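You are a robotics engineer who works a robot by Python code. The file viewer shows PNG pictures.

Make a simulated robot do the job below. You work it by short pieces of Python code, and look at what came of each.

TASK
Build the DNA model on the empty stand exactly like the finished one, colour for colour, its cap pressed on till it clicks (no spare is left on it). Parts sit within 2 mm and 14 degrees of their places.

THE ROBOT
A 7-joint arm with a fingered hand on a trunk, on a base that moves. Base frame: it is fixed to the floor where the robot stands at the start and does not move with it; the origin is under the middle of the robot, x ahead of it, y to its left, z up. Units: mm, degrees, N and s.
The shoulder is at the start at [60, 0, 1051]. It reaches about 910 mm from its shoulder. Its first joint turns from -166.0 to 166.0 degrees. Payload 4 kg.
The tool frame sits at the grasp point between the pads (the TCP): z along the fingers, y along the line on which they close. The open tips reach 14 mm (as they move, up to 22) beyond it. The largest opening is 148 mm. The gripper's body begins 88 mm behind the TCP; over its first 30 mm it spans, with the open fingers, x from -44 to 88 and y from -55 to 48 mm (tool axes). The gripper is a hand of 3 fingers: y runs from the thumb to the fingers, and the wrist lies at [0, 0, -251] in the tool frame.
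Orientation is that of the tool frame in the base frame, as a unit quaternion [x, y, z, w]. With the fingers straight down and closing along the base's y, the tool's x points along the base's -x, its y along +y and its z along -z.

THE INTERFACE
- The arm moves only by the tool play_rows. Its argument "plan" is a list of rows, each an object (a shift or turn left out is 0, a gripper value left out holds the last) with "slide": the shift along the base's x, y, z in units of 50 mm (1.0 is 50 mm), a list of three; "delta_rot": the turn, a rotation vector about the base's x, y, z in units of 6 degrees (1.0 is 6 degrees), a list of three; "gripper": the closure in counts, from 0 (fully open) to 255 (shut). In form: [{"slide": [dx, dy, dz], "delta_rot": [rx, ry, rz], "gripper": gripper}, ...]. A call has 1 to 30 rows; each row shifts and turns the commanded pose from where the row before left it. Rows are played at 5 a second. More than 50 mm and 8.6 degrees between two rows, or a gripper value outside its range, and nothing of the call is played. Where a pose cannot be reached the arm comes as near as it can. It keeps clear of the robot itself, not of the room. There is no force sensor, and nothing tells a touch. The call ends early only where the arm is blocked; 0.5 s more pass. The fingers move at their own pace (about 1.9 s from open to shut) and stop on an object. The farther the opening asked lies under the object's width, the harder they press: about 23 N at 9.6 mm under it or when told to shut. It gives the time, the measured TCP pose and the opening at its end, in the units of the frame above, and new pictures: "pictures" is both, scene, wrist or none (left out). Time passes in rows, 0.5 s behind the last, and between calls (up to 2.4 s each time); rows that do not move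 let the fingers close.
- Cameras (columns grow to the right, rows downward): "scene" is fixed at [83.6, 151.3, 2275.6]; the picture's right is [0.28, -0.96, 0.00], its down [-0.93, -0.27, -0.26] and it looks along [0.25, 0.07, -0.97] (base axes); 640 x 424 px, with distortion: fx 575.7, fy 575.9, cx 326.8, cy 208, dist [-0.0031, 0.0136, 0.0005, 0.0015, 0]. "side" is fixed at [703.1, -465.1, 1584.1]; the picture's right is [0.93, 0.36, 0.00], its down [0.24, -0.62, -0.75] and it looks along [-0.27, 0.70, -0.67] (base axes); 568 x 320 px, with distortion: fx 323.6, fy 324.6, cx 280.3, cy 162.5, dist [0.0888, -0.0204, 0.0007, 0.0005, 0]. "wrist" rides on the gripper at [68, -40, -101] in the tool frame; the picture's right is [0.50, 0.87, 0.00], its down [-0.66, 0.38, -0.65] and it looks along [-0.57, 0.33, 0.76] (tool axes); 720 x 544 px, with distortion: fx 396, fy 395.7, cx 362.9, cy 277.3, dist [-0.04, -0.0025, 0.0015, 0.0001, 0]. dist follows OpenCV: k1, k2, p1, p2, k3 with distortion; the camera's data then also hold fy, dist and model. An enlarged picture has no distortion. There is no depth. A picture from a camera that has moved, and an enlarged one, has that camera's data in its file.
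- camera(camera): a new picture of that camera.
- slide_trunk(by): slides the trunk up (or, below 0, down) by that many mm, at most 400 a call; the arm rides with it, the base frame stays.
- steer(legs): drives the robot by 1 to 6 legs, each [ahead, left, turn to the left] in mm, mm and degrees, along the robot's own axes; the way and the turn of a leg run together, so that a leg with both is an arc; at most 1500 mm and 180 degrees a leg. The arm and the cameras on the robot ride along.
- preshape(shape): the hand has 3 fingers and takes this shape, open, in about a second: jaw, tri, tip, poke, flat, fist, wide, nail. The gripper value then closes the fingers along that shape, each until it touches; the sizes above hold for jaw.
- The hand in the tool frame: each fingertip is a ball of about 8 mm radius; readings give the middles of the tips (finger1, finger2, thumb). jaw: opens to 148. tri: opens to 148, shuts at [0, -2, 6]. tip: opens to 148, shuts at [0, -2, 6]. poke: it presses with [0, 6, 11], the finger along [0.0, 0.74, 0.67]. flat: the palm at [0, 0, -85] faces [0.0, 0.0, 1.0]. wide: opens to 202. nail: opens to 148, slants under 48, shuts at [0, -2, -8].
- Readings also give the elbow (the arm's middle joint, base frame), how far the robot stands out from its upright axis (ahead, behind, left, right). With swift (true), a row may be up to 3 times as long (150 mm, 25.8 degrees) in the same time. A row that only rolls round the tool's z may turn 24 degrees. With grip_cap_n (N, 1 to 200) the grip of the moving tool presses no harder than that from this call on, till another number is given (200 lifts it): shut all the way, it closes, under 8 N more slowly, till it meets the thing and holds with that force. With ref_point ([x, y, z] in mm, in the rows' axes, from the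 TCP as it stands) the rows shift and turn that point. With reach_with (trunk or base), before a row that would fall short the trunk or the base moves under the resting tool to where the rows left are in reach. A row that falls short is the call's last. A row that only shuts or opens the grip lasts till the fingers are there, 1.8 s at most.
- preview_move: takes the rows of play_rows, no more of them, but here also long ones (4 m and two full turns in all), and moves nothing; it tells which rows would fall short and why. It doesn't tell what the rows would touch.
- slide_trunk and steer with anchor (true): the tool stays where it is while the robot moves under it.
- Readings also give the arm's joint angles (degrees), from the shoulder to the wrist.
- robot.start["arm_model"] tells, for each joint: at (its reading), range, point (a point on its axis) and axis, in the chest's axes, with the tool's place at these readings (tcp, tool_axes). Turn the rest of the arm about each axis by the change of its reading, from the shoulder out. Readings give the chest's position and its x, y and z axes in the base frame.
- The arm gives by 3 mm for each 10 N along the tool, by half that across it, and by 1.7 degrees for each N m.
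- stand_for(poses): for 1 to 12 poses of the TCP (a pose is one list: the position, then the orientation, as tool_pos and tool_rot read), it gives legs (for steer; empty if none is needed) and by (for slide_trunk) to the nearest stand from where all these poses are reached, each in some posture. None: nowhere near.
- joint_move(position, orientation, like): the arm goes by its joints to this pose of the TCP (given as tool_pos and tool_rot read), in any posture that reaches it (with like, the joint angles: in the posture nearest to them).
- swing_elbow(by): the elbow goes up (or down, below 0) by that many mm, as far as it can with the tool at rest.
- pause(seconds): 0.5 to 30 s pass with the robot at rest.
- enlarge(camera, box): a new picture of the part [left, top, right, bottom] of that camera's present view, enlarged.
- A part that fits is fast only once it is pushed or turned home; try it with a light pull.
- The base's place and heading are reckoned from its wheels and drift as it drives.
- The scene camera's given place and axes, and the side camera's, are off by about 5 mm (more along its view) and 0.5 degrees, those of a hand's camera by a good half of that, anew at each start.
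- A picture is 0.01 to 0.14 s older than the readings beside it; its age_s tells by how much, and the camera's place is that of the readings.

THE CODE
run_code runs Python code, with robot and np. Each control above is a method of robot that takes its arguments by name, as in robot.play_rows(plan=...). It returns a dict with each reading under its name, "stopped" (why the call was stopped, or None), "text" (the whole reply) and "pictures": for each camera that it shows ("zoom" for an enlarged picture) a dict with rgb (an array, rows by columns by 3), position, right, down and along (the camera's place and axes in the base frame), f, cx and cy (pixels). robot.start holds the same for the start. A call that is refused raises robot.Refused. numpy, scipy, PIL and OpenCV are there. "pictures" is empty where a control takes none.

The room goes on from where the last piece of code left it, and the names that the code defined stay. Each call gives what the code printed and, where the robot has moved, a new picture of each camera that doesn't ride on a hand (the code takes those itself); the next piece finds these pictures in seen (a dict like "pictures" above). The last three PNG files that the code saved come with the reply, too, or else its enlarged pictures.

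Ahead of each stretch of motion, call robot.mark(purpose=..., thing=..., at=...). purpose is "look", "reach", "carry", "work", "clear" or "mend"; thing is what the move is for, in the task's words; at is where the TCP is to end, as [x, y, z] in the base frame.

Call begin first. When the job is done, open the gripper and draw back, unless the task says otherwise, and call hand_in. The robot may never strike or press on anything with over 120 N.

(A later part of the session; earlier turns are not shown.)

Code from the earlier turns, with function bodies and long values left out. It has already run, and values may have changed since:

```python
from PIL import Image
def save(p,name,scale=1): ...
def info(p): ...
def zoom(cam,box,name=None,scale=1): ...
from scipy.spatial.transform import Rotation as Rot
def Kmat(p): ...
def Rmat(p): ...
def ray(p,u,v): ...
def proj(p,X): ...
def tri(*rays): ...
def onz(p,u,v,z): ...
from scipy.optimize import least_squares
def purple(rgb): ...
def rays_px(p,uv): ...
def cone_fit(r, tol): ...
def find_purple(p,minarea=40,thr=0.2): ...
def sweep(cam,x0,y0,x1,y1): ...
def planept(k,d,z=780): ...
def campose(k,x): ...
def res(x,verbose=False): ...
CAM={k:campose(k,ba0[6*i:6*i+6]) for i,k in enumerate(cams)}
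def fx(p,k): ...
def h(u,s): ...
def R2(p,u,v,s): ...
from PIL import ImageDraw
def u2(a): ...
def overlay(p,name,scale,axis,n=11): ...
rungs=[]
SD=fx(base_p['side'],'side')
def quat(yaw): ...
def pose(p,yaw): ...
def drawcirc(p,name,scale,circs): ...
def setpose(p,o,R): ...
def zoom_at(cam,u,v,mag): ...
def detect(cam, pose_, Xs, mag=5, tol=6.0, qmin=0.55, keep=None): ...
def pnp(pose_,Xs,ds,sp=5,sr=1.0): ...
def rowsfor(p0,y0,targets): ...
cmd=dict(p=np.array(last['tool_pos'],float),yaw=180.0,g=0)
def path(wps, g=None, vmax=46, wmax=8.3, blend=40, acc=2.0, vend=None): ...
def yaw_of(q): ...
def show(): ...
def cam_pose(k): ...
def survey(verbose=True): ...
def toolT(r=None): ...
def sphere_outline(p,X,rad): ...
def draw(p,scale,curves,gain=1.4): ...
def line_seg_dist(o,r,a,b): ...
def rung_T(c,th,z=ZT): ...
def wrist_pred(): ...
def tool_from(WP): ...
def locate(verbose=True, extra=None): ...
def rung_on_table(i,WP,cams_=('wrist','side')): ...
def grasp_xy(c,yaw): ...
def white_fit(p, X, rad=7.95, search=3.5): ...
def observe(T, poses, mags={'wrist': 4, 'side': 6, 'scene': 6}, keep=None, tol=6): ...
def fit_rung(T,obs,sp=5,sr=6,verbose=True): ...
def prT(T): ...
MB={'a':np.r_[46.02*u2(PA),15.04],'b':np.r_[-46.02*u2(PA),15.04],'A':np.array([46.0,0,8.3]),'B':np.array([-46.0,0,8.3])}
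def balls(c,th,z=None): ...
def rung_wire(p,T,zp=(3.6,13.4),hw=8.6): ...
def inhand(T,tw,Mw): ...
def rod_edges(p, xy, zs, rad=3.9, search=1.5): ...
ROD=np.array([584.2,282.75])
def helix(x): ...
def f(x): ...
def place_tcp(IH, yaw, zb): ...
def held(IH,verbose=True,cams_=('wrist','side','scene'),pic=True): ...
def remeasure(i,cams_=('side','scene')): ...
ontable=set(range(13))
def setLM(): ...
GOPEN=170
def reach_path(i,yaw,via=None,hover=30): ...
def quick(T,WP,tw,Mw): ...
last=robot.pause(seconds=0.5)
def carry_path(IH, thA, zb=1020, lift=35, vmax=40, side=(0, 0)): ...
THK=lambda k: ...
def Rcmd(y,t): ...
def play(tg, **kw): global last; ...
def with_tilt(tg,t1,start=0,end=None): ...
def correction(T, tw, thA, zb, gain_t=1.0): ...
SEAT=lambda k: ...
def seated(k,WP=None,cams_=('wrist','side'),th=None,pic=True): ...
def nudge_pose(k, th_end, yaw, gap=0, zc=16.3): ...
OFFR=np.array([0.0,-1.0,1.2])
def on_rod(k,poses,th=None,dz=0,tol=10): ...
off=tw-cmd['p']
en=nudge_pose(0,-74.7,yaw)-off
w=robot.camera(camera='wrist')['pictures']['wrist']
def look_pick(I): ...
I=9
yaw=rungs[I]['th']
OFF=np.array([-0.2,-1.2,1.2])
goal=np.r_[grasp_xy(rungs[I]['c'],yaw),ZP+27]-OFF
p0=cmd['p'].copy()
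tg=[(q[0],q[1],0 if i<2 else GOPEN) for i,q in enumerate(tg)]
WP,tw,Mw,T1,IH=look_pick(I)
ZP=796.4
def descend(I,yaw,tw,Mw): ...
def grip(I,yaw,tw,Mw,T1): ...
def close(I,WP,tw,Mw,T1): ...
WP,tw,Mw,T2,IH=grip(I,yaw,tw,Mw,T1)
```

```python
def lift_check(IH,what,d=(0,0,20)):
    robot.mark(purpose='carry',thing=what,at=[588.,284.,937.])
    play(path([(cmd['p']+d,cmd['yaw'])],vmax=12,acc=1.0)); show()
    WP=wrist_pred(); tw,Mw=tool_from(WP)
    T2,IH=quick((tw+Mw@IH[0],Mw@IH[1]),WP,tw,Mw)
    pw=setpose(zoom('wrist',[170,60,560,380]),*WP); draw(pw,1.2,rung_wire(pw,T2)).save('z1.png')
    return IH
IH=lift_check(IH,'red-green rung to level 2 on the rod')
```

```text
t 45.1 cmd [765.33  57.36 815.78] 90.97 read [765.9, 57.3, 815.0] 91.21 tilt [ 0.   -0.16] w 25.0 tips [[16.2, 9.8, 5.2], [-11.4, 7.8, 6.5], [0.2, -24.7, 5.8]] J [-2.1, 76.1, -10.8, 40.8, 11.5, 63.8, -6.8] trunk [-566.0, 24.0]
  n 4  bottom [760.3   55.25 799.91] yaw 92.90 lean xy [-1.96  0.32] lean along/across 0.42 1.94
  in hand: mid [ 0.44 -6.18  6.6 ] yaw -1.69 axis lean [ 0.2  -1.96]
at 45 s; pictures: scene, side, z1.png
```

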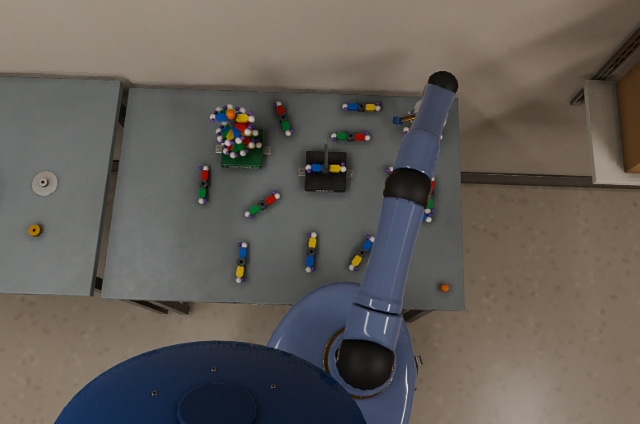

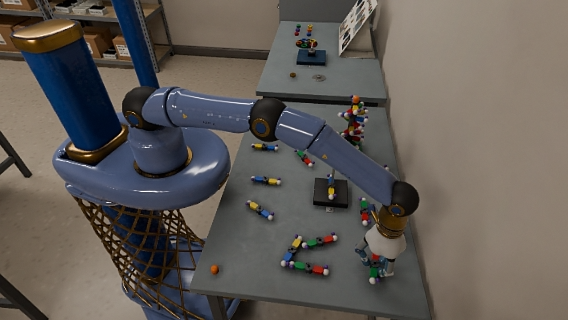

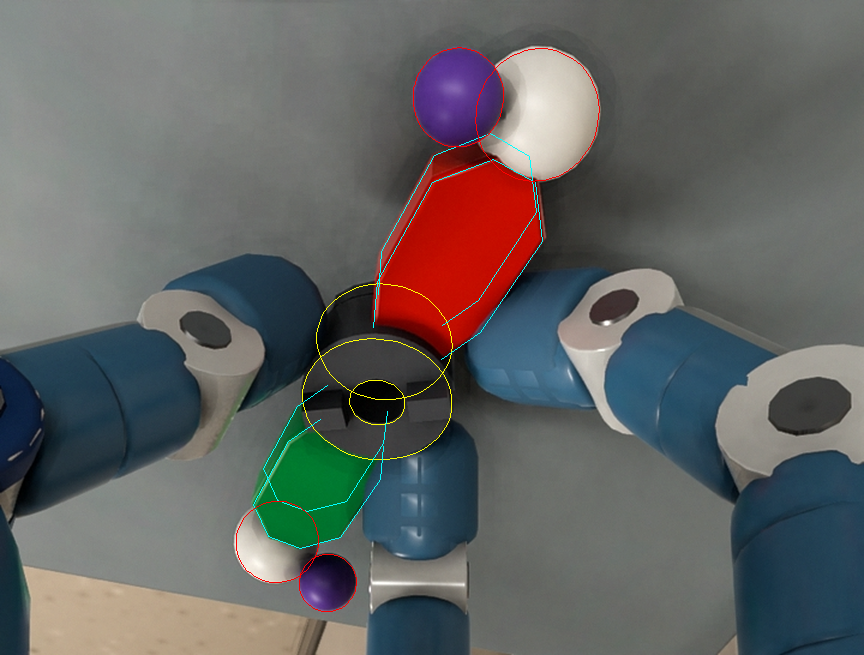

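```python
def carry_path(IH,thA,zb=1019,lift=35,vmax=40,side=(0,0)):
    Rt=Rot.from_euler('z',thA,degrees=True).as_matrix()@IH[1].T     # wanted tool axes
    t=np.degrees(np.cross([0,0,-1.],Rt[:,2]))[:2]
    R0=Rot.from_rotvec(np.radians(np.r_[-t,0])).as_matrix()@Rt
    yaw=(np.degrees(np.arctan2(R0[1,0],R0[0,0]))+55)%360-55
    goal=np.r_[ROD,zb]-Rt@IH[0]-OFFR; p0=cmd['p']; d=p0[:2]-goal[:2]; Ld=np.linalg.norm(d); d/=Ld
    fy=lambda f: cmd['yaw']+f*(yaw-cmd['yaw'])
    tg=path([(p0+np.r_[side,lift],fy(0.03)),(np.r_[goal[:2]+d*min(130,Ld),goal[2]+14],fy(0.7)),(goal,yaw)],blend=[25,55],vmax=vmax,wmax=8.2)
    m=min([q[0][2]-15-1012 for q in tg if np.linalg.norm(q[0][:2]-ROD)<75]); print('rows',len(tg),'yaw',round(yaw,1),'tilt',t,'least height over the tip',round(m,1))
    return with_tilt(tg,t,start=2),goal
OFFR=np.array([0.0,-1.0,1.2])
K=1; THA=THK(K)+180   # model x of this rung is red; green is on strand A
tg,goal=carry_path(IH,THA)
play(tg); show()
WP,tw,Mw,T,IH=held(IH,cams_=('wrist','side'))
```

```text
rows 13 yaw 138.6 tilt [-1.34  1.44] least height over the tip 5.7
t 48.1 cmd [ 588.78  288.24 1032.68] 138.61 read [588.6, 287.9, 1032.5] 138.67 tilt [-1.44 -1.54] w 25.2 tips [[17.2, 9.2, 5.6], [-11.4, 7.8, 6.5], [0.2, -24.7, 5.8]] J [-26.3, 32.7, -2.1, 83.5, 0.4, 65.7, -24.3] trunk [-566.0, 24.0]
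landmarks ['f00', 'f10', 'f41', 'r4a', 'r4b', 'r5a', 'r10a', 'r10b', 'r11a', 'r11b', 'r12a', 'r12b'] rms 0.051 sd [0.16 0.27 0.11 0.03 0.03 0.01] 
 tool world [ 588.52  287.3  1034.15] -read [-0.08 -0.6   1.65] -cmd [-0.27 -0.94  1.47] rot [-0.02  0.01  0.01]
 fit [('wrist', 'a', np.float64(1.0), 0.03), ('wrist', 'A', np.float64(0.6), 0.18), ('wrist', 'b', np.float64(0.97), 0.12), ('wrist', 'B', np.float64(0.49), 0.06), ('side', 'b', np.float64(0.86), 0.13), ('side', 'B', np.float64(1.0), 0.28)] 
  sd [0.21 0.17 0.3  0.66 0.5  0.07]
  bottom [ 584.51  282.43 1017.99] yaw 140.64 lean xy [-1.61  0.55] lean along/across 1.60 0.60
  in hand: mid [ 0.02 -6.11  7.9 ] yaw -1.89 axis lean [ 1.63 -2.77]
  hole off rod: bottom [ 0.31 -0.32] top [-0.17 -0.15]
at 48 s; pictures: scene, side, z1.png, z2.png
```

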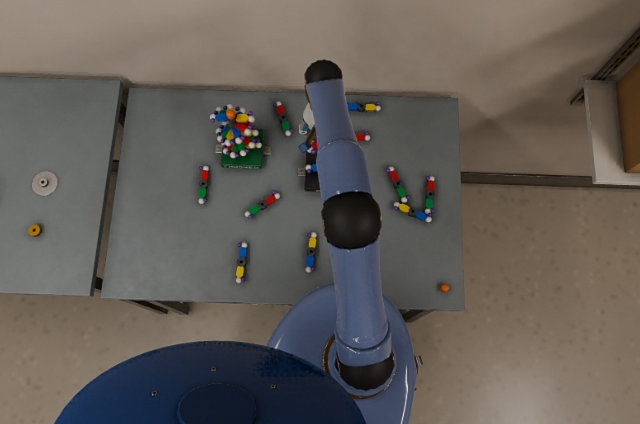

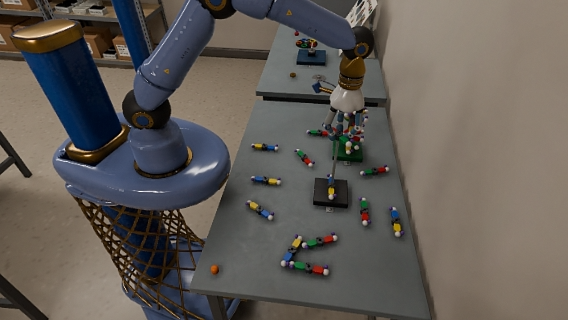

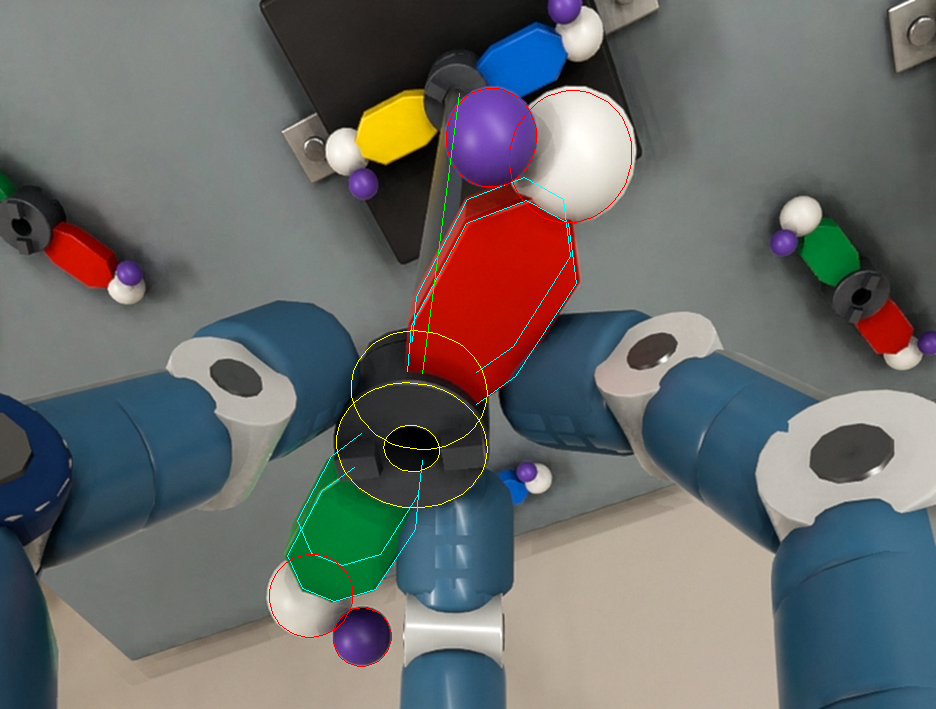

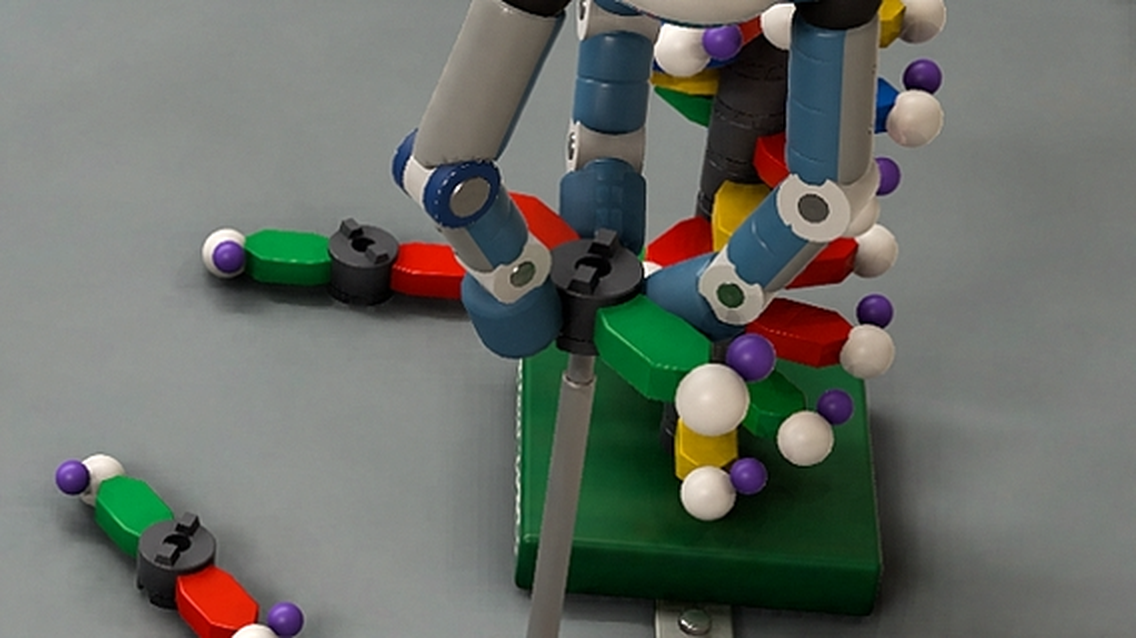

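```python
def thread(T,tw,thA,gain_t=0.6,zend=990):
    p_,y_,t_=correction(T,tw,thA,1013,gain_t); print('trim',p_-cmd['p'],round(y_-cmd['yaw'],2),t_-cmd['tilt'])
    a=with_tilt([(cmd['p']+(p_-cmd['p'])*[1,1,0.5],y_,None),(p_,y_,None)],t_,end=1)
    zs=np.linspace(0,zend-1013,int(np.ceil((1013-zend)/4.6))+1)[1:]
    play(a+[(p_+[0,0,z],y_,None) for z in zs]); show()
thread(T,tw,THA)
WP,tw,Mw,T,IH=held(IH,cams_=('wrist','side'))
```

```text
trim [ 0.04  0.19 -5.03] -0.34 [0.33 0.97]
t 50.0 cmd [ 588.82  288.43 1004.65] 138.27 read [589.8, 289.6, 1007.0] 138.14 tilt [-2.46 -0.65] w 25.1 tips [[17.5, 7.9, 5.7], [-12.1, 7.0, 6.0], [0.0, -23.0, 5.9]] J [-25.6, 35.0, -1.7, 84.6, 1.3, 63.1, -24.6] trunk [-566.0, 24.0]
landmarks ['f00', 'f10', 'r4a', 'r4b', 'r5a', 'r5b', 'r10a', 'r10b', 'r11a', 'r12a'] rms 0.052 sd [0.15 0.32 0.1  0.04 0.03 0.02] 
 tool world [ 588.58  287.69 1007.66] -read [-1.22 -1.91  0.66] -cmd [-0.24 -0.73  3.01] rot [-0.29  0.03  0.03]
 fit [('wrist', 'b', np.float64(0.94), 0.06), ('wrist', 'B', np.float64(0.46), 0.13), ('side', 'b', np.float64(0.56), 0.93), ('side', 'B', np.float64(0.7), 0.54)] 
  sd [2.29 1.44 3.68 2.95 3.78 3.24]
  bottom [586.16 286.16 996.16] yaw 131.36 lean xy [-0.44 -2.09] lean along/across -1.28 1.71
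  in hand: mid [ 0.56 -2.9   3.14] yaw 6.79 axis lean [ 0.16 -4.21]
  hole off rod: bottom [1.96 3.41] top [1.83 2.79]
at 50 s; pictures: scene, side, z1.png, z2.png
```

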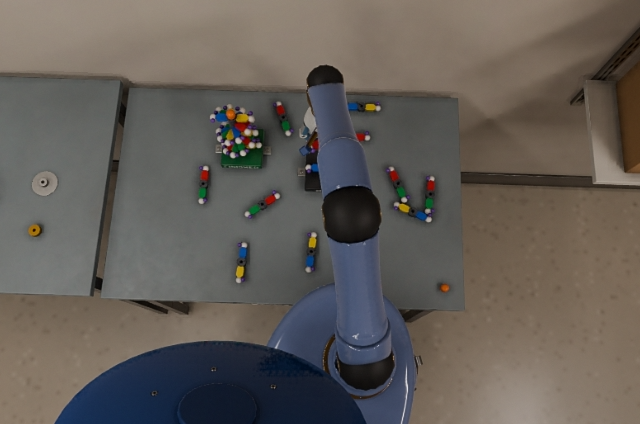

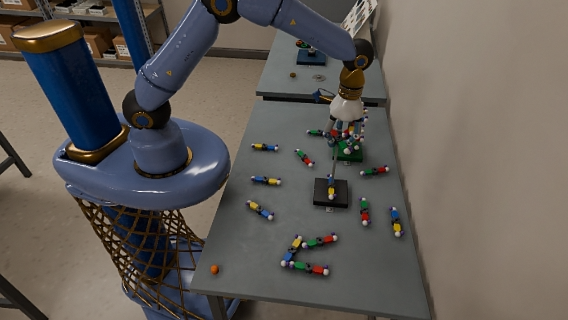

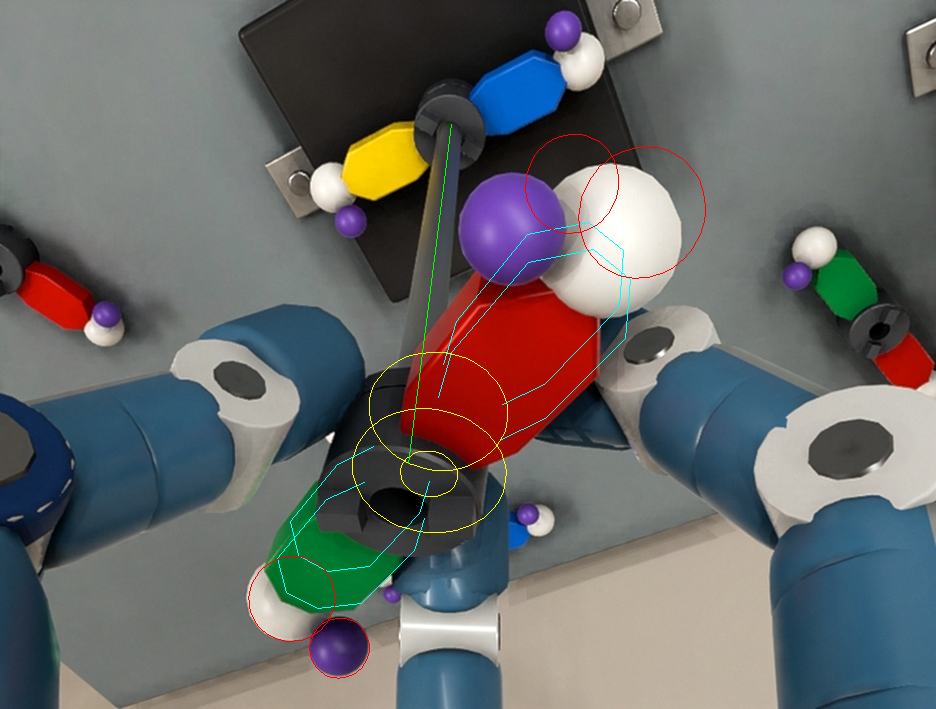

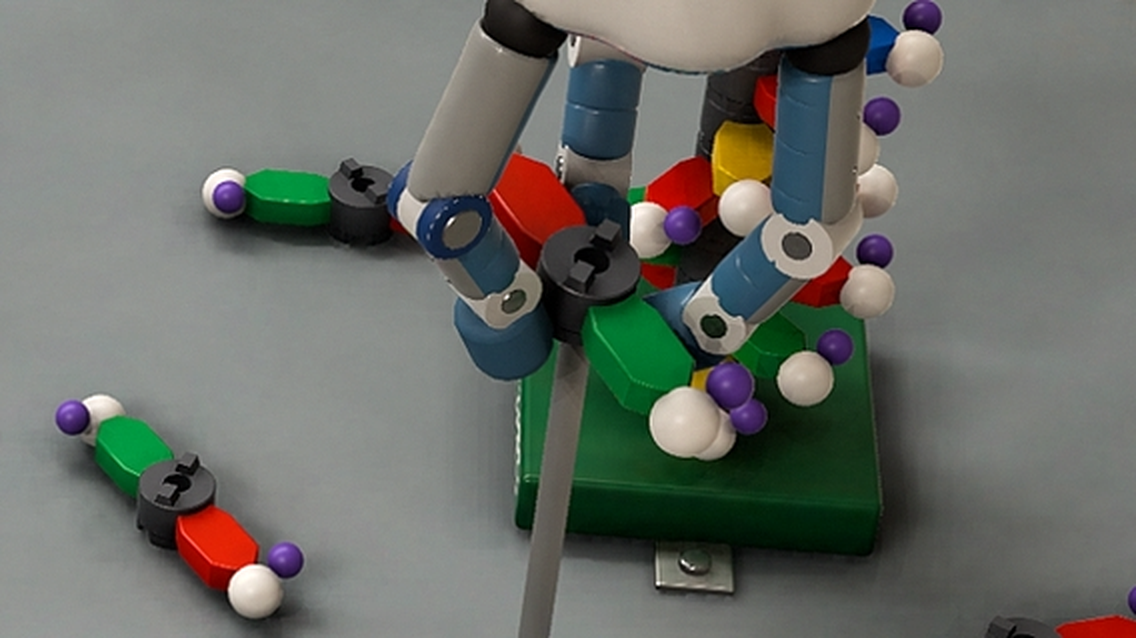

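```python
Tg=(np.r_[ROD,1000.],Rot.from_euler('z',137,degrees=True).as_matrix()@Rot.from_euler('y',-10,degrees=True).as_matrix())
for it in range(2):
    ob=observe(Tg,{'wrist':WP,'side':CAM['side'],'scene':CAM['scene']},tol=12 if it==0 else 4); Tg=fit_rung(Tg,ob,sp=10,sr=20)
IHg=inhand(Tg,tw,Mw)
for z in (0,3.5,8.5,17): print(z,Tg[0]+Tg[1][:,2]*z-np.r_[ROD,0])
pw=setpose(zoom('wrist',[170,40,560,380]),*WP); draw(pw,1.6,rung_wire(pw,Tg)).save('z1.png')
u,v=proj(SD,Tg[0])[0]; ps=fx(zoom_at('side',u,v,11),'side'); draw(ps,2.4,[],gain=2).save('z2.png')
```

```text
fit [('wrist', 'a', np.float64(1.0), 0.04), ('wrist', 'b', np.float64(0.94), 0.08), ('wrist', 'B', np.float64(0.47), 0.08), ('side', 'b', np.float64(0.54), 0.77), ('side', 'B', np.float64(0.72), 0.62), ('scene', 'a', np.float64(0.78), 0.2)] 
  sd [0.18 0.19 0.24 0.71 0.44 0.18]
  bottom [ 582.99  284.01 1004.57] yaw 135.65 lean xy [ 8.41 -7.98] lean along/across -11.60 -0.18
 fit [('wrist', 'a', np.float64(1.0), 0.04), ('wrist', 'A', np.float64(0.64), 0.06), ('wrist', 'b', np.float64(0.96), 0.08), ('wrist', 'B', np.float64(0.47), 0.08), ('side', 'b', np.float64(0.54), 0.77), ('side', 'B', np.float64(0.71), 0.61), ('scene', 'a', np.float64(0.78), 0.2)] 
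  sd [0.18 0.13 0.24 0.47 0.34 0.13]
  bottom [ 583.    283.96 1004.55] yaw 135.66 lean xy [ 8.48 -7.86] lean along/across -11.56 -0.30
  in hand: mid [ 0.07 -6.75 -4.94] yaw 2.06 axis lean [-10.36  -2.53]
0 [  -1.2     1.21 1004.55]
3.5 [  -0.69    0.73 1007.98]
8.5 [   0.05    0.05 1012.88]
17 [   1.31   -1.12 1021.2 ]
at 50 s; pictures: z1.png, z2.png
```

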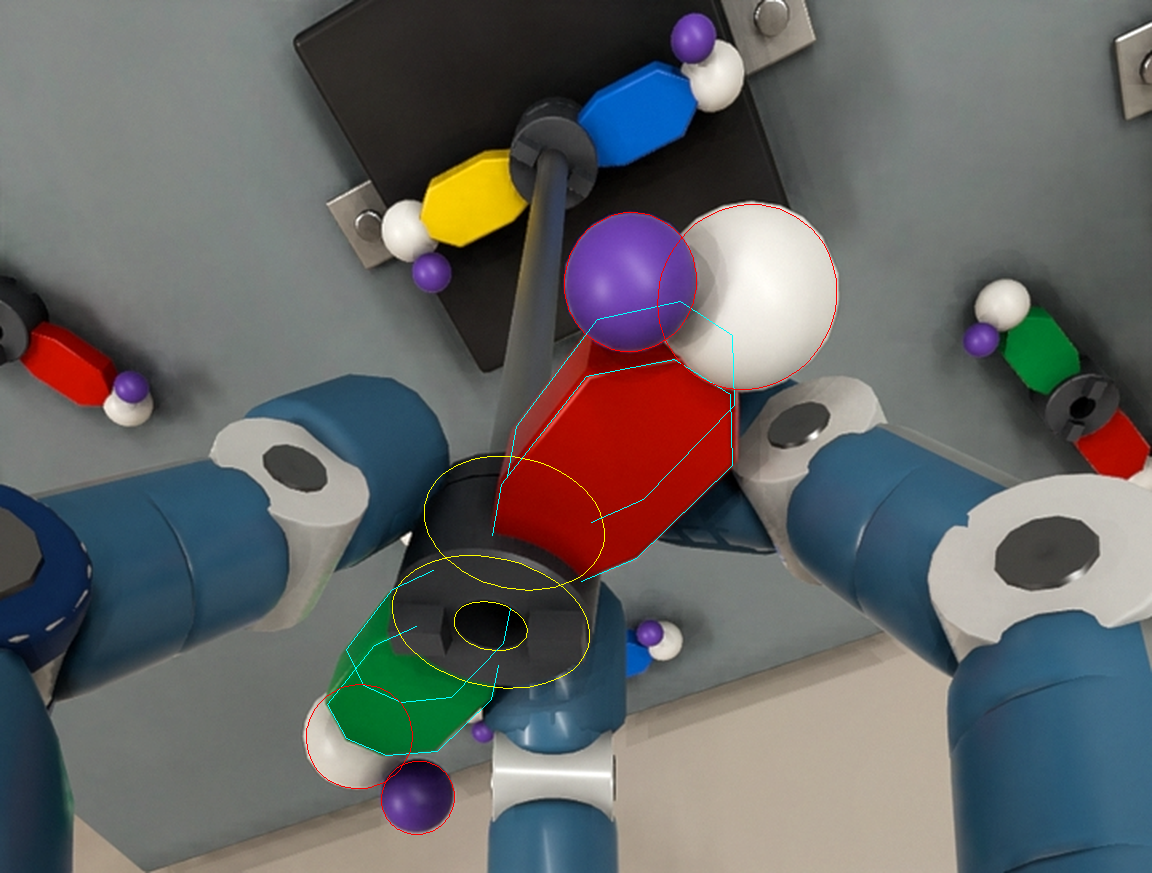

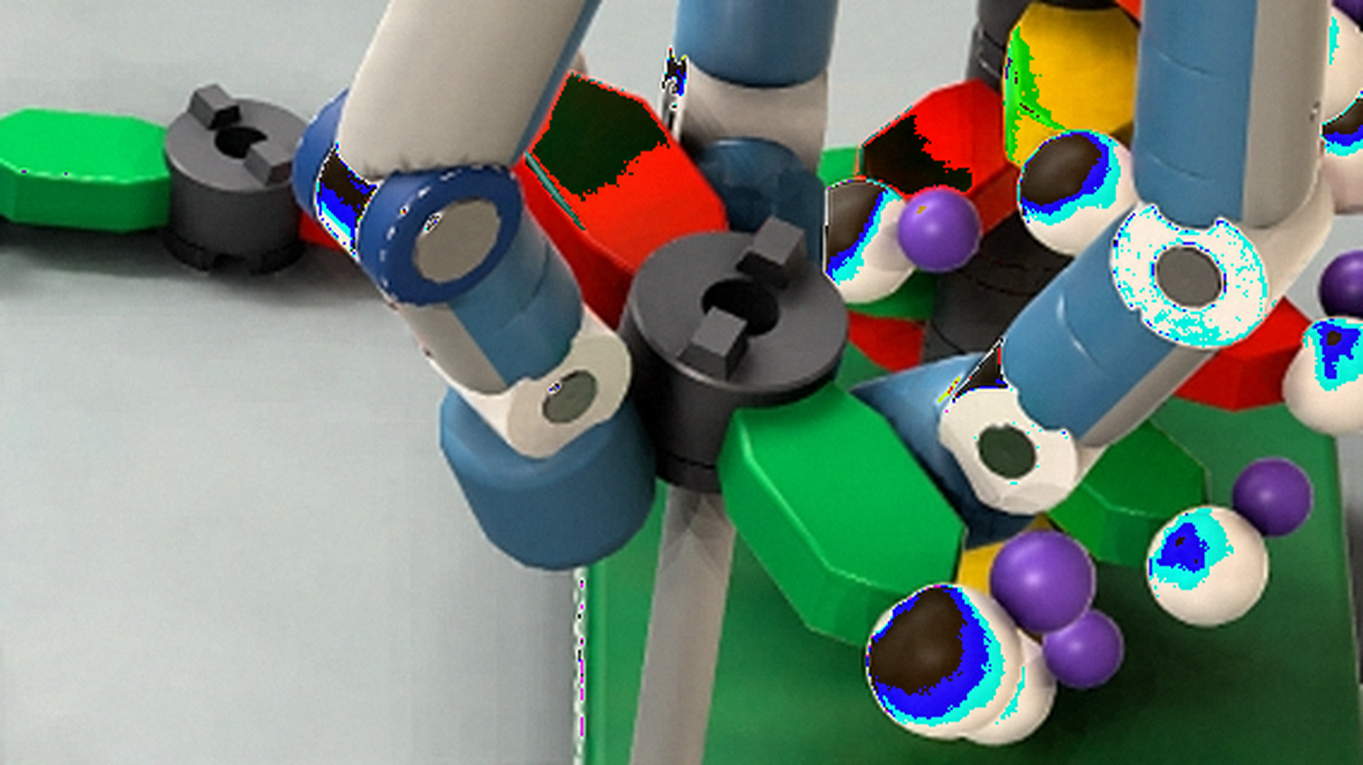

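```python
def draw(p,scale,curves,gain=1.4):
    im=Image.fromarray(np.clip(p['rgb']*float(gain),0,255).astype(np.uint8)).resize((int(p['rgb'].shape[1]*scale),int(p['rgb'].shape[0]*scale)),Image.LANCZOS); d=ImageDraw.Draw(im)
    for c,col in curves: d.line([tuple(q) for q in (c+0.5)*scale],fill=col,width=1)
    return im
robot.mark(purpose='mend',thing='red-green rung caught on the rod',at=[float(v) for v in cmd['p']])
p_,y_,t_=correction(Tg,tw,135.7,1006); p_=p_+[0,0,1.6]; print(p_-cmd['p'],y_,t_)
p0=cmd['p'].copy(); t0=cmd['tilt'].copy()
play([(p0+(p_-p0)*[f,f,min(1,2*f)],y_,None,t0+(t_-t0)*f) for f in (0.15,0.4,0.65,0.88,1.0)]); show()
def held(IH,verbose=True,cams_=('wrist','side','scene'),pic=True,tol=8):
    WP,tw,Mw,ds,L=locate(verbose)
    Tp=(tw+Mw@IH[0],Mw@IH[1]); poses={c:(WP if c=='wrist' else CAM[c]) for c in cams_}
    ob=observe(Tp,poses,tol=tol)
    if sum(o_[0]=='wrist' for o_ in ob)<4:
        ob=observe(Tp,poses,tol=14); Tp=fit_rung(Tp,ob,verbose=False,sr=15); ob=observe(Tp,poses,tol=5)
    T=fit_rung(Tp,ob,verbose=verbose)
    IH=inhand(T,tw,Mw)
    e=lambda z: (T[0]+T[1][:,2]*z)[:2]-ROD
    print('  hole off rod: bottom',e(0),'top',e(17))
    if pic:
        pw=setpose(zoom('wrist',[170,40,560,380]),*WP); draw(pw,1.3,rung_wire(pw,T)+[(proj(pw,[np.r_[ROD,z] for z in (815,1012)]),(0,255,0))]).save('z1.png')
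        u,v=proj(SD,T[0])[0]; ps=fx(zoom_at('side',u,v,8),'side'); draw(ps,2,[]).save('z2.png')
    return WP,tw,Mw,T,IH
WP,tw,Mw,T,IH=held(IHg)
```

```text
[ 0.7  -0.74  3.29] 138.30923216464785 [-8.87 -6.07]
t 51.5 cmd [ 589.52  287.69 1007.94] 138.31 read [589.9, 286.7, 1007.7] 138.71 tilt [ 5.96 -8.73] w 22.0 tips [[13.6, 7.4, 4.8], [-9.2, 6.3, 5.1], [0.8, -18.8, 4.9]] J [-35.4, 32.5, -8.1, 89.8, -7.5, 57.1, -15.8] trunk [-566.0, 24.0]
landmarks ['r4a', 'r4b', 'r6b', 'r10a', 'r10b', 'r11a', 'r11b', 'r12a', 'r12b'] rms 0.047 sd [0.31 0.24 0.19 0.03 0.06 0.02] 
 tool world [ 588.97  286.37 1009.48] -read [-0.93 -0.33  1.78] -cmd [-0.55 -1.31  1.55] rot [-0.03 -0.07 -0.01]
 fit [('wrist', 'a', np.float64(1.0), 0.02), ('wrist', 'A', np.float64(0.7), 0.03), ('wrist', 'b', np.float64(0.67), 0.01), ('wrist', 'B', np.float64(0.52), 0.07), ('side', 'b', np.float64(0.72), 0.17), ('side', 'B', np.float64(0.99), 0.08), ('scene', 'b', np.float64(0.6), 0.09), ('scene', 'B', np.float64(0.63), 0.07)] 
  sd [0.11 0.08 0.12 0.35 0.26 0.06]
  bottom [ 581.9   281.53 1009.71] yaw 136.39 lean xy [13.52 20.46] lean along/across 4.32 -24.14
  in hand: mid [ 1.14 -5.07 -8.03] yaw 2.04 axis lean [-6.04 21.93]
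  hole off rod: bottom [-2.3  -1.22] top [1.71 4.85]
at 51 s; pictures: scene, side, z1.png, z2.png
```

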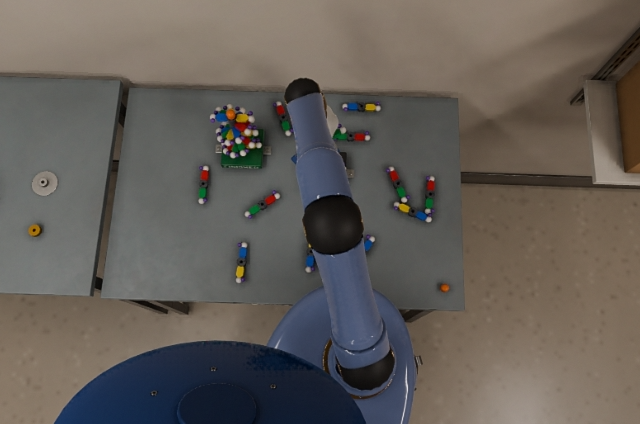

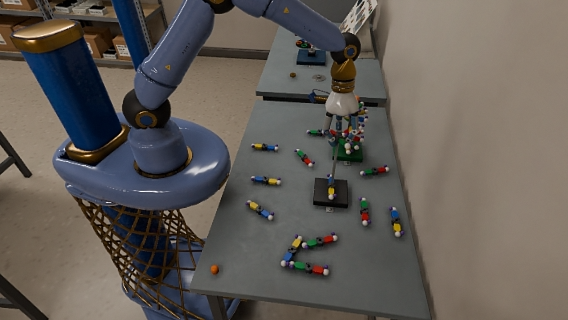

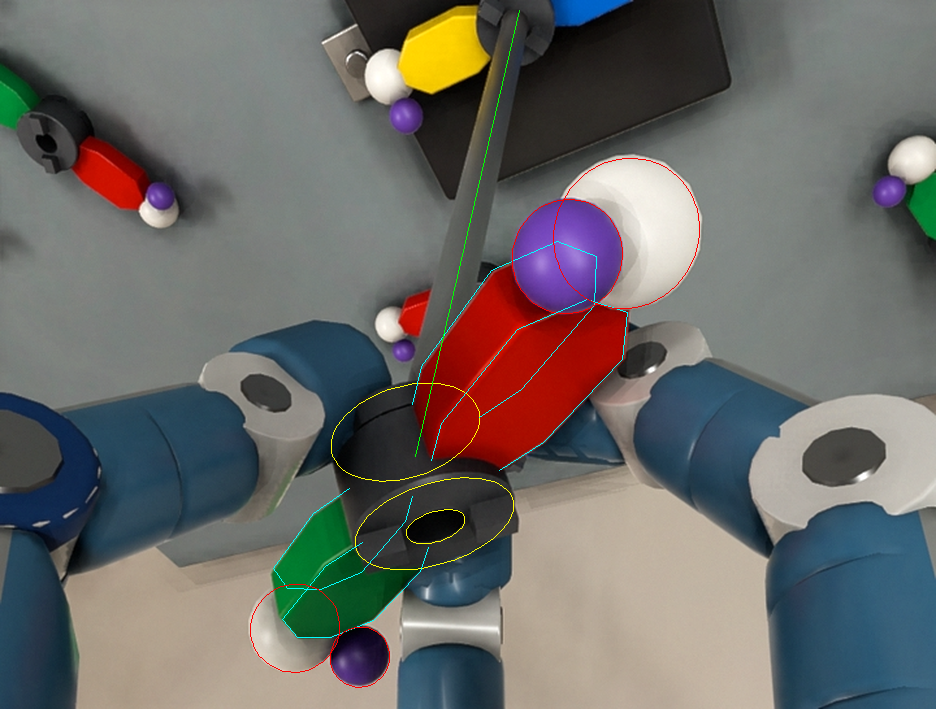

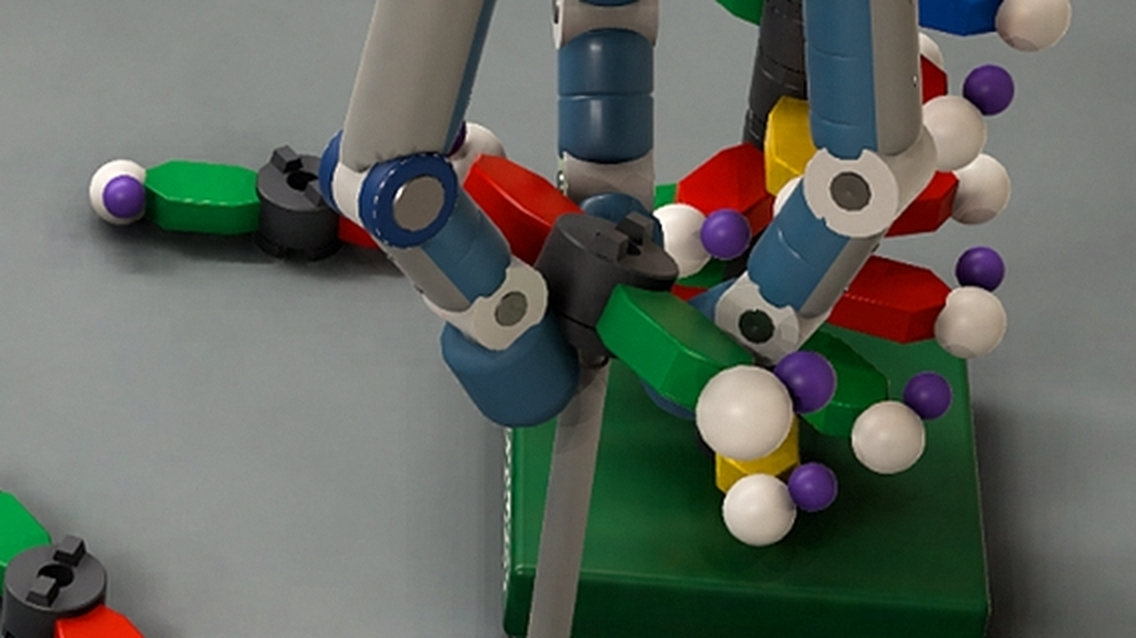

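```python
p_=np.array([587.7,287.3,1008.0]); p0=cmd['p'].copy(); t0=cmd['tilt'].copy()
play([(p0+(p_-p0)*f,138.5,204,t0*(1-f)) for f in (0.1,0.35,0.62,0.87,1.0)]); show()
WP,tw,Mw,ds,L=locate()
pw=setpose(zoom('wrist',[170,40,560,380]),*WP); draw(pw,1.3,[]).save('z1.png')
u,v=proj(SD,np.r_[ROD,1005])[0]; ps=fx(zoom_at('side',u,v,8),'side'); draw(ps,2,[]).save('z2.png')
```

```text
t 52.8 cmd [ 587.7  287.3 1008. ] 138.5 read [588.8, 288.5, 1008.0] 138.53 tilt [ 0.11 -0.04] w 30.0 tips [[19.4, 11.1, 6.6], [-20.5, 12.2, 6.0], [0.4, -23.4, 5.7]] J [-26.9, 32.7, -3.3, 88.2, 2.0, 59.0, -25.4] trunk [-566.0, 24.0]
landmarks ['f00', 'f10', 'r4a', 'r4b', 'r5a', 'r10a', 'r10b', 'r11a', 'r12a'] rms 0.063 sd [0.2  0.33 0.12 0.04 0.04 0.02] 
 tool world [ 587.8   286.88 1009.38] -read [-1.   -1.62  1.38] -cmd [ 0.1  -0.42  1.38] rot [-0.05  0.02 -0.05]
at 53 s; pictures: scene, side, z1.png, z2.png
```

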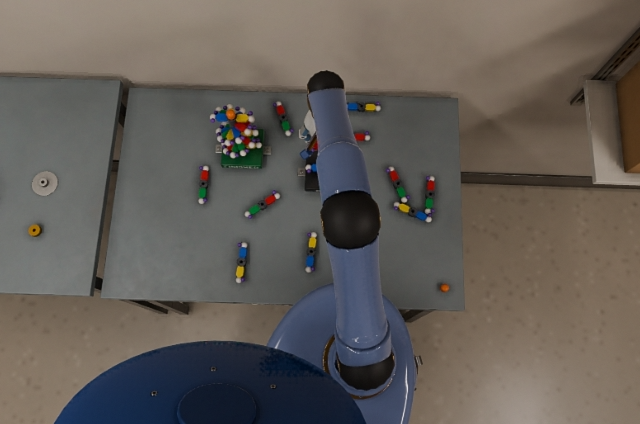

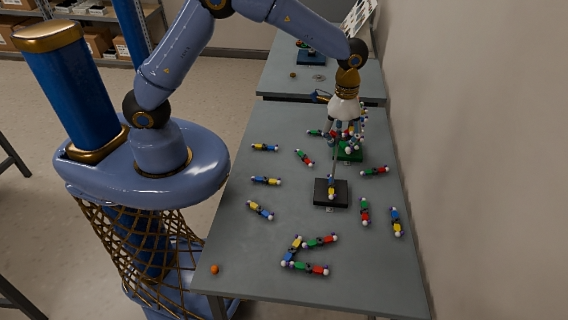

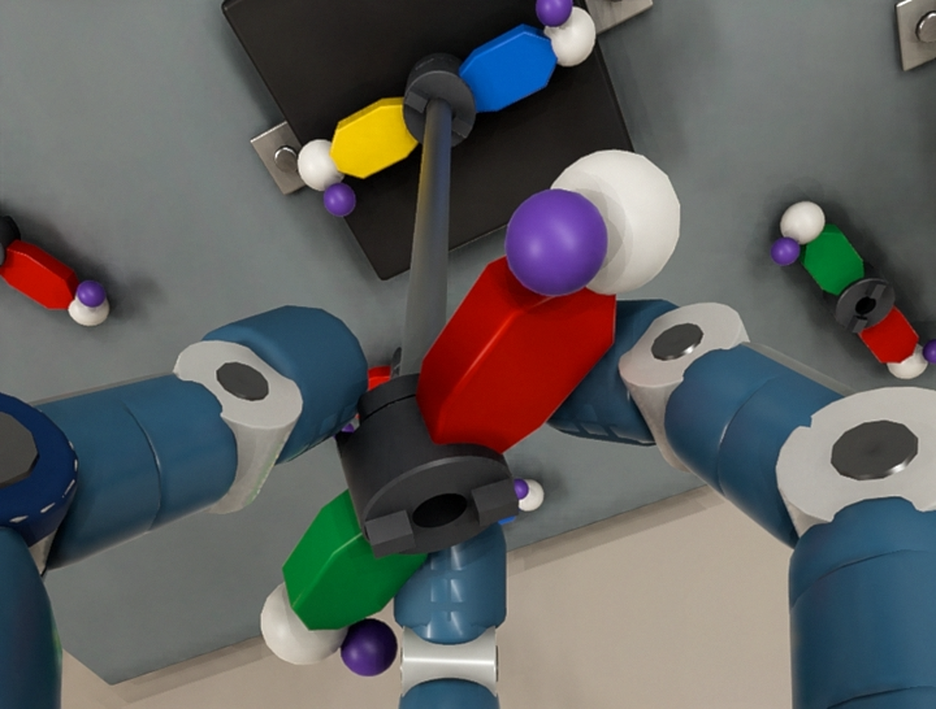

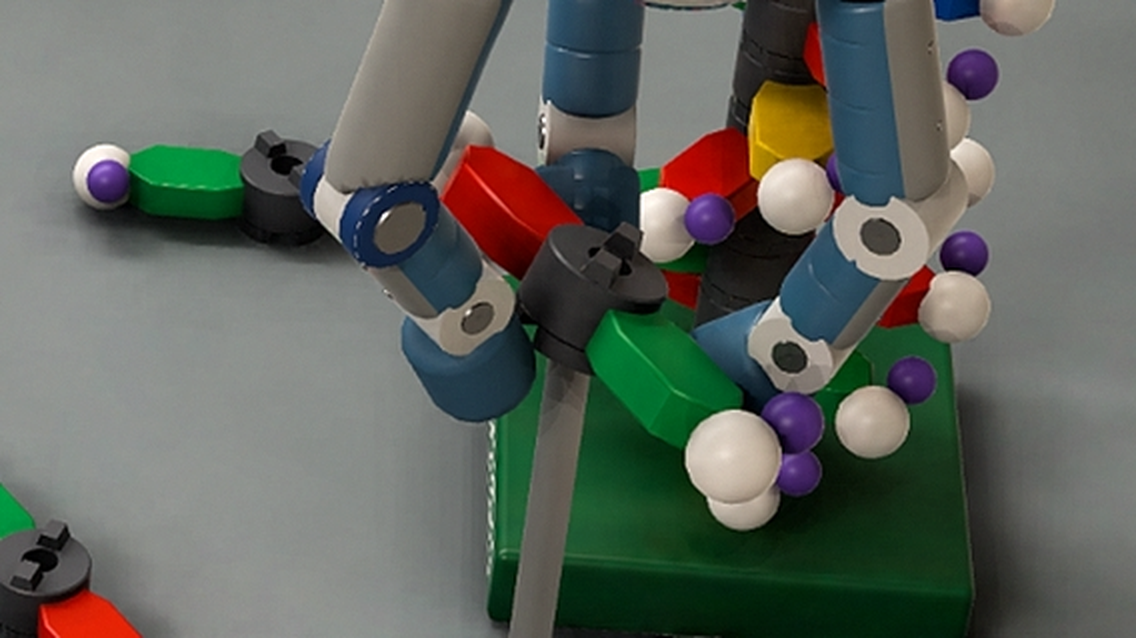

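```python
def leanT(o,th,al,ac):
    return (np.array(o,float),Rot.from_euler('z',th,degrees=True).as_matrix()@Rot.from_euler('y',al,degrees=True).as_matrix()@Rot.from_euler('x',-ac,degrees=True).as_matrix())
Tg=leanT([582,282,1007],136,-8,-22)
for it in range(2):
    ob=observe(Tg,{'wrist':WP,'side':CAM['side'],'scene':CAM['scene']},tol=12 if it==0 else 4); Tg=fit_rung(Tg,ob,sp=10,sr=20)
IHg=inhand(Tg,tw,Mw)
for z in (0,3.5,8.5,17): print(z,Tg[0]+Tg[1][:,2]*z-np.r_[ROD,0])
for z in (1012,1010,1008,1002.6): print('rod point in rung frame',z,Tg[1].T@(np.r_[ROD,z]-Tg[0]))
for t in last['fingertips']: print('tip in rung frame',Tg[1].T@(tw+Mw@np.array(t)-Tg[0]))
draw(pw,1.5,rung_wire(pw,Tg)).save('z1.png')
```

```text
fit [('wrist', 'a', np.float64(1.0), 0.03), ('wrist', 'A', np.float64(0.62), 0.01), ('wrist', 'b', np.float64(0.64), 0.08), ('wrist', 'B', np.float64(0.56), 0.03), ('side', 'b', np.float64(0.54), 0.14), ('side', 'B', np.float64(0.79), 0.19), ('scene', 'a', np.float64(0.53), 0.25)] 
  sd [0.14 0.1  0.18 0.38 0.29 0.11]
  bottom [ 583.34  281.44 1003.97] yaw 137.62 lean xy [17.47 14.28] lean along/across -3.28 -22.32
 fit [('wrist', 'a', np.float64(1.0), 0.04), ('wrist', 'A', np.float64(0.64), 0.02), ('wrist', 'b', np.float64(0.65), 0.08), ('wrist', 'B', np.float64(0.56), 0.03), ('side', 'b', np.float64(0.56), 0.12), ('side', 'B', np.float64(0.8), 0.2), ('scene', 'a', np.float64(0.53), 0.26)] 
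  sd [0.14 0.09 0.18 0.38 0.29 0.09]
  bottom [ 583.35  281.43 1003.97] yaw 137.62 lean xy [17.46 14.28] lean along/across -3.27 -22.32
  in hand: mid [-0.82 -3.72 -2.4 ] yaw 0.86 axis lean [-3.72 22.26]
0 [  -0.85   -1.32 1003.97]
3.5 [   0.22   -0.44 1007.19]
8.5 [   1.74    0.8  1011.78]
17 [   4.33    2.92 1019.6 ]
rod point in rung frame 1012 [0.76 1.69 7.97]
rod point in rung frame 1010 [0.63 0.91 6.13]
rod point in rung frame 1008 [0.51 0.14 4.29]
rod point in rung frame 1002.6 [ 0.17 -1.96 -0.67]
tip in rung frame [ 19.82 -17.38   4.67]
tip in rung frame [-19.94 -17.72   8.24]
tip in rung frame [ 0.4  14.97 -6.67]
at 53 s; pictures: z1.png
```

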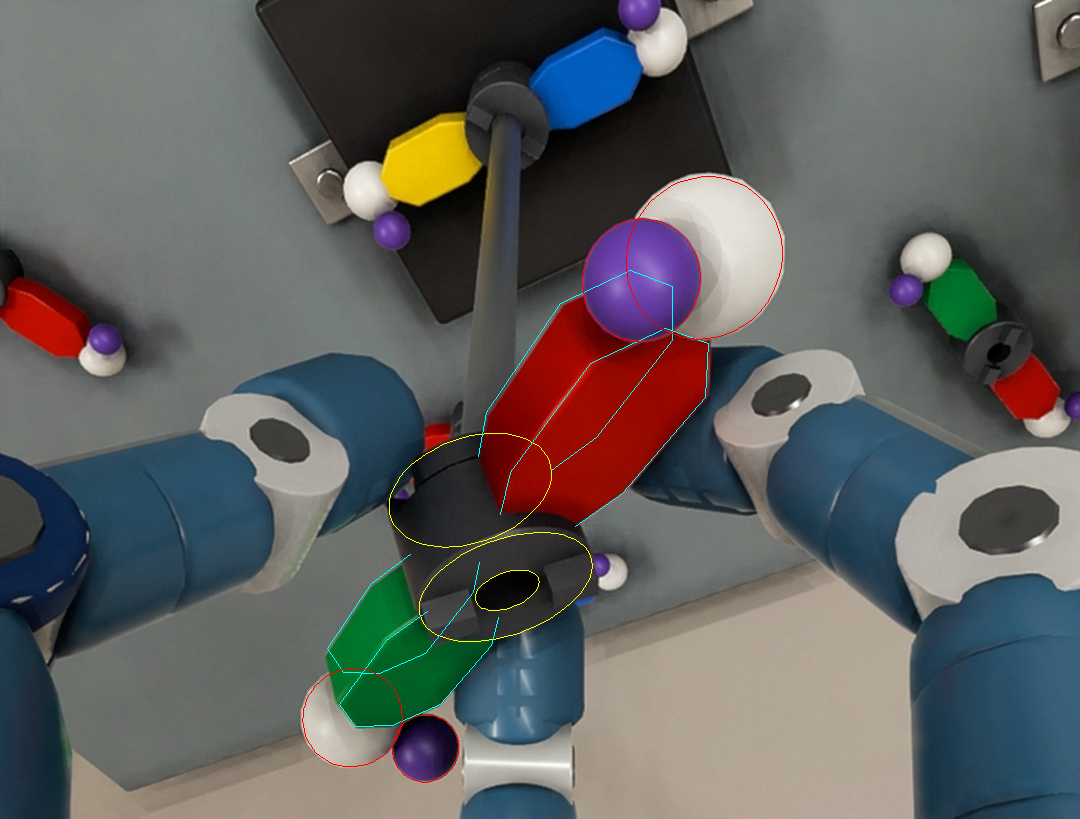

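```python
play([(cmd['p'],138.5,180),(cmd['p']+[-0.3,-0.4,3],139.3,None),(cmd['p']+[-0.6,-0.8,7],140.2,None),(cmd['p']+[-0.6,-0.8,8.2],140.3,None)]); show()
WP,tw,Mw,ds,L=locate()
for it in range(2):
    ob=observe(Tg,{'wrist':WP,'side':CAM['side'],'scene':CAM['scene']},tol=12 if it==0 else 4); Tg=fit_rung(Tg,ob,sp=10,sr=20)
IHg=inhand(Tg,tw,Mw)
for t in last['fingertips']: print('tip in rung frame',Tg[1].T@(tw+Mw@np.array(t)-Tg[0]))
pw=setpose(zoom('wrist',[170,40,560,380]),*WP); draw(pw,1.3,rung_wire(pw,Tg)).save('z1.png')
u,v=proj(SD,np.r_[ROD,1005])[0]; ps=fx(zoom_at('side',u,v,8),'side'); draw(ps,2,[]).save('z2.png')
```

```text
t 54.5 cmd [ 587.1  286.5 1016.2] 140.3 read [586.4, 285.5, 1015.9] 140.38 tilt [ 0.11 -0.04] w 43.3 tips [[26.2, 14.9, 6.2], [-25.3, 15.5, 6.6], [0.1, -29.6, 5.2]] J [-26.6, 31.9, -2.9, 88.1, 1.7, 60.0, -27.0] trunk [-566.0, 24.0]
landmarks ['f00', 'f10', 'r4a', 'r4b', 'r5a', 'r5b', 'r6a', 'r6b', 'r10a', 'r10b', 'r11a', 'r12a'] rms 0.051 sd [0.17 0.26 0.1  0.03 0.03 0.02] 
 tool world [ 586.01  285.55 1017.83] -read [-0.39  0.05  1.93] -cmd [-1.09 -0.95  1.63] rot [-0.04  0.01 -0.14]
 fit [] 
  sd [10. 10. 10. 20. 20. 20.]
  bottom [ 583.35  281.43 1003.97] yaw 137.62 lean xy [17.46 14.28] lean along/across -3.27 -22.32
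 fit [] 
  sd [10. 10. 10. 20. 20. 20.]
  bottom [ 583.35  281.43 1003.97] yaw 137.62 lean xy [17.46 14.28] lean along/across -3.27 -22.32
  in hand: mid [-1.21 -1.58  6.05] yaw 2.62 axis lean [-4.41 22.14]
tip in rung frame [ 28.06 -14.77  12.62]
tip in rung frame [-23.27 -16.36  16.44]
tip in rung frame [ 0.08 26.16 -1.65]
at 54 s; pictures: scene, side, z1.png, z2.png
```

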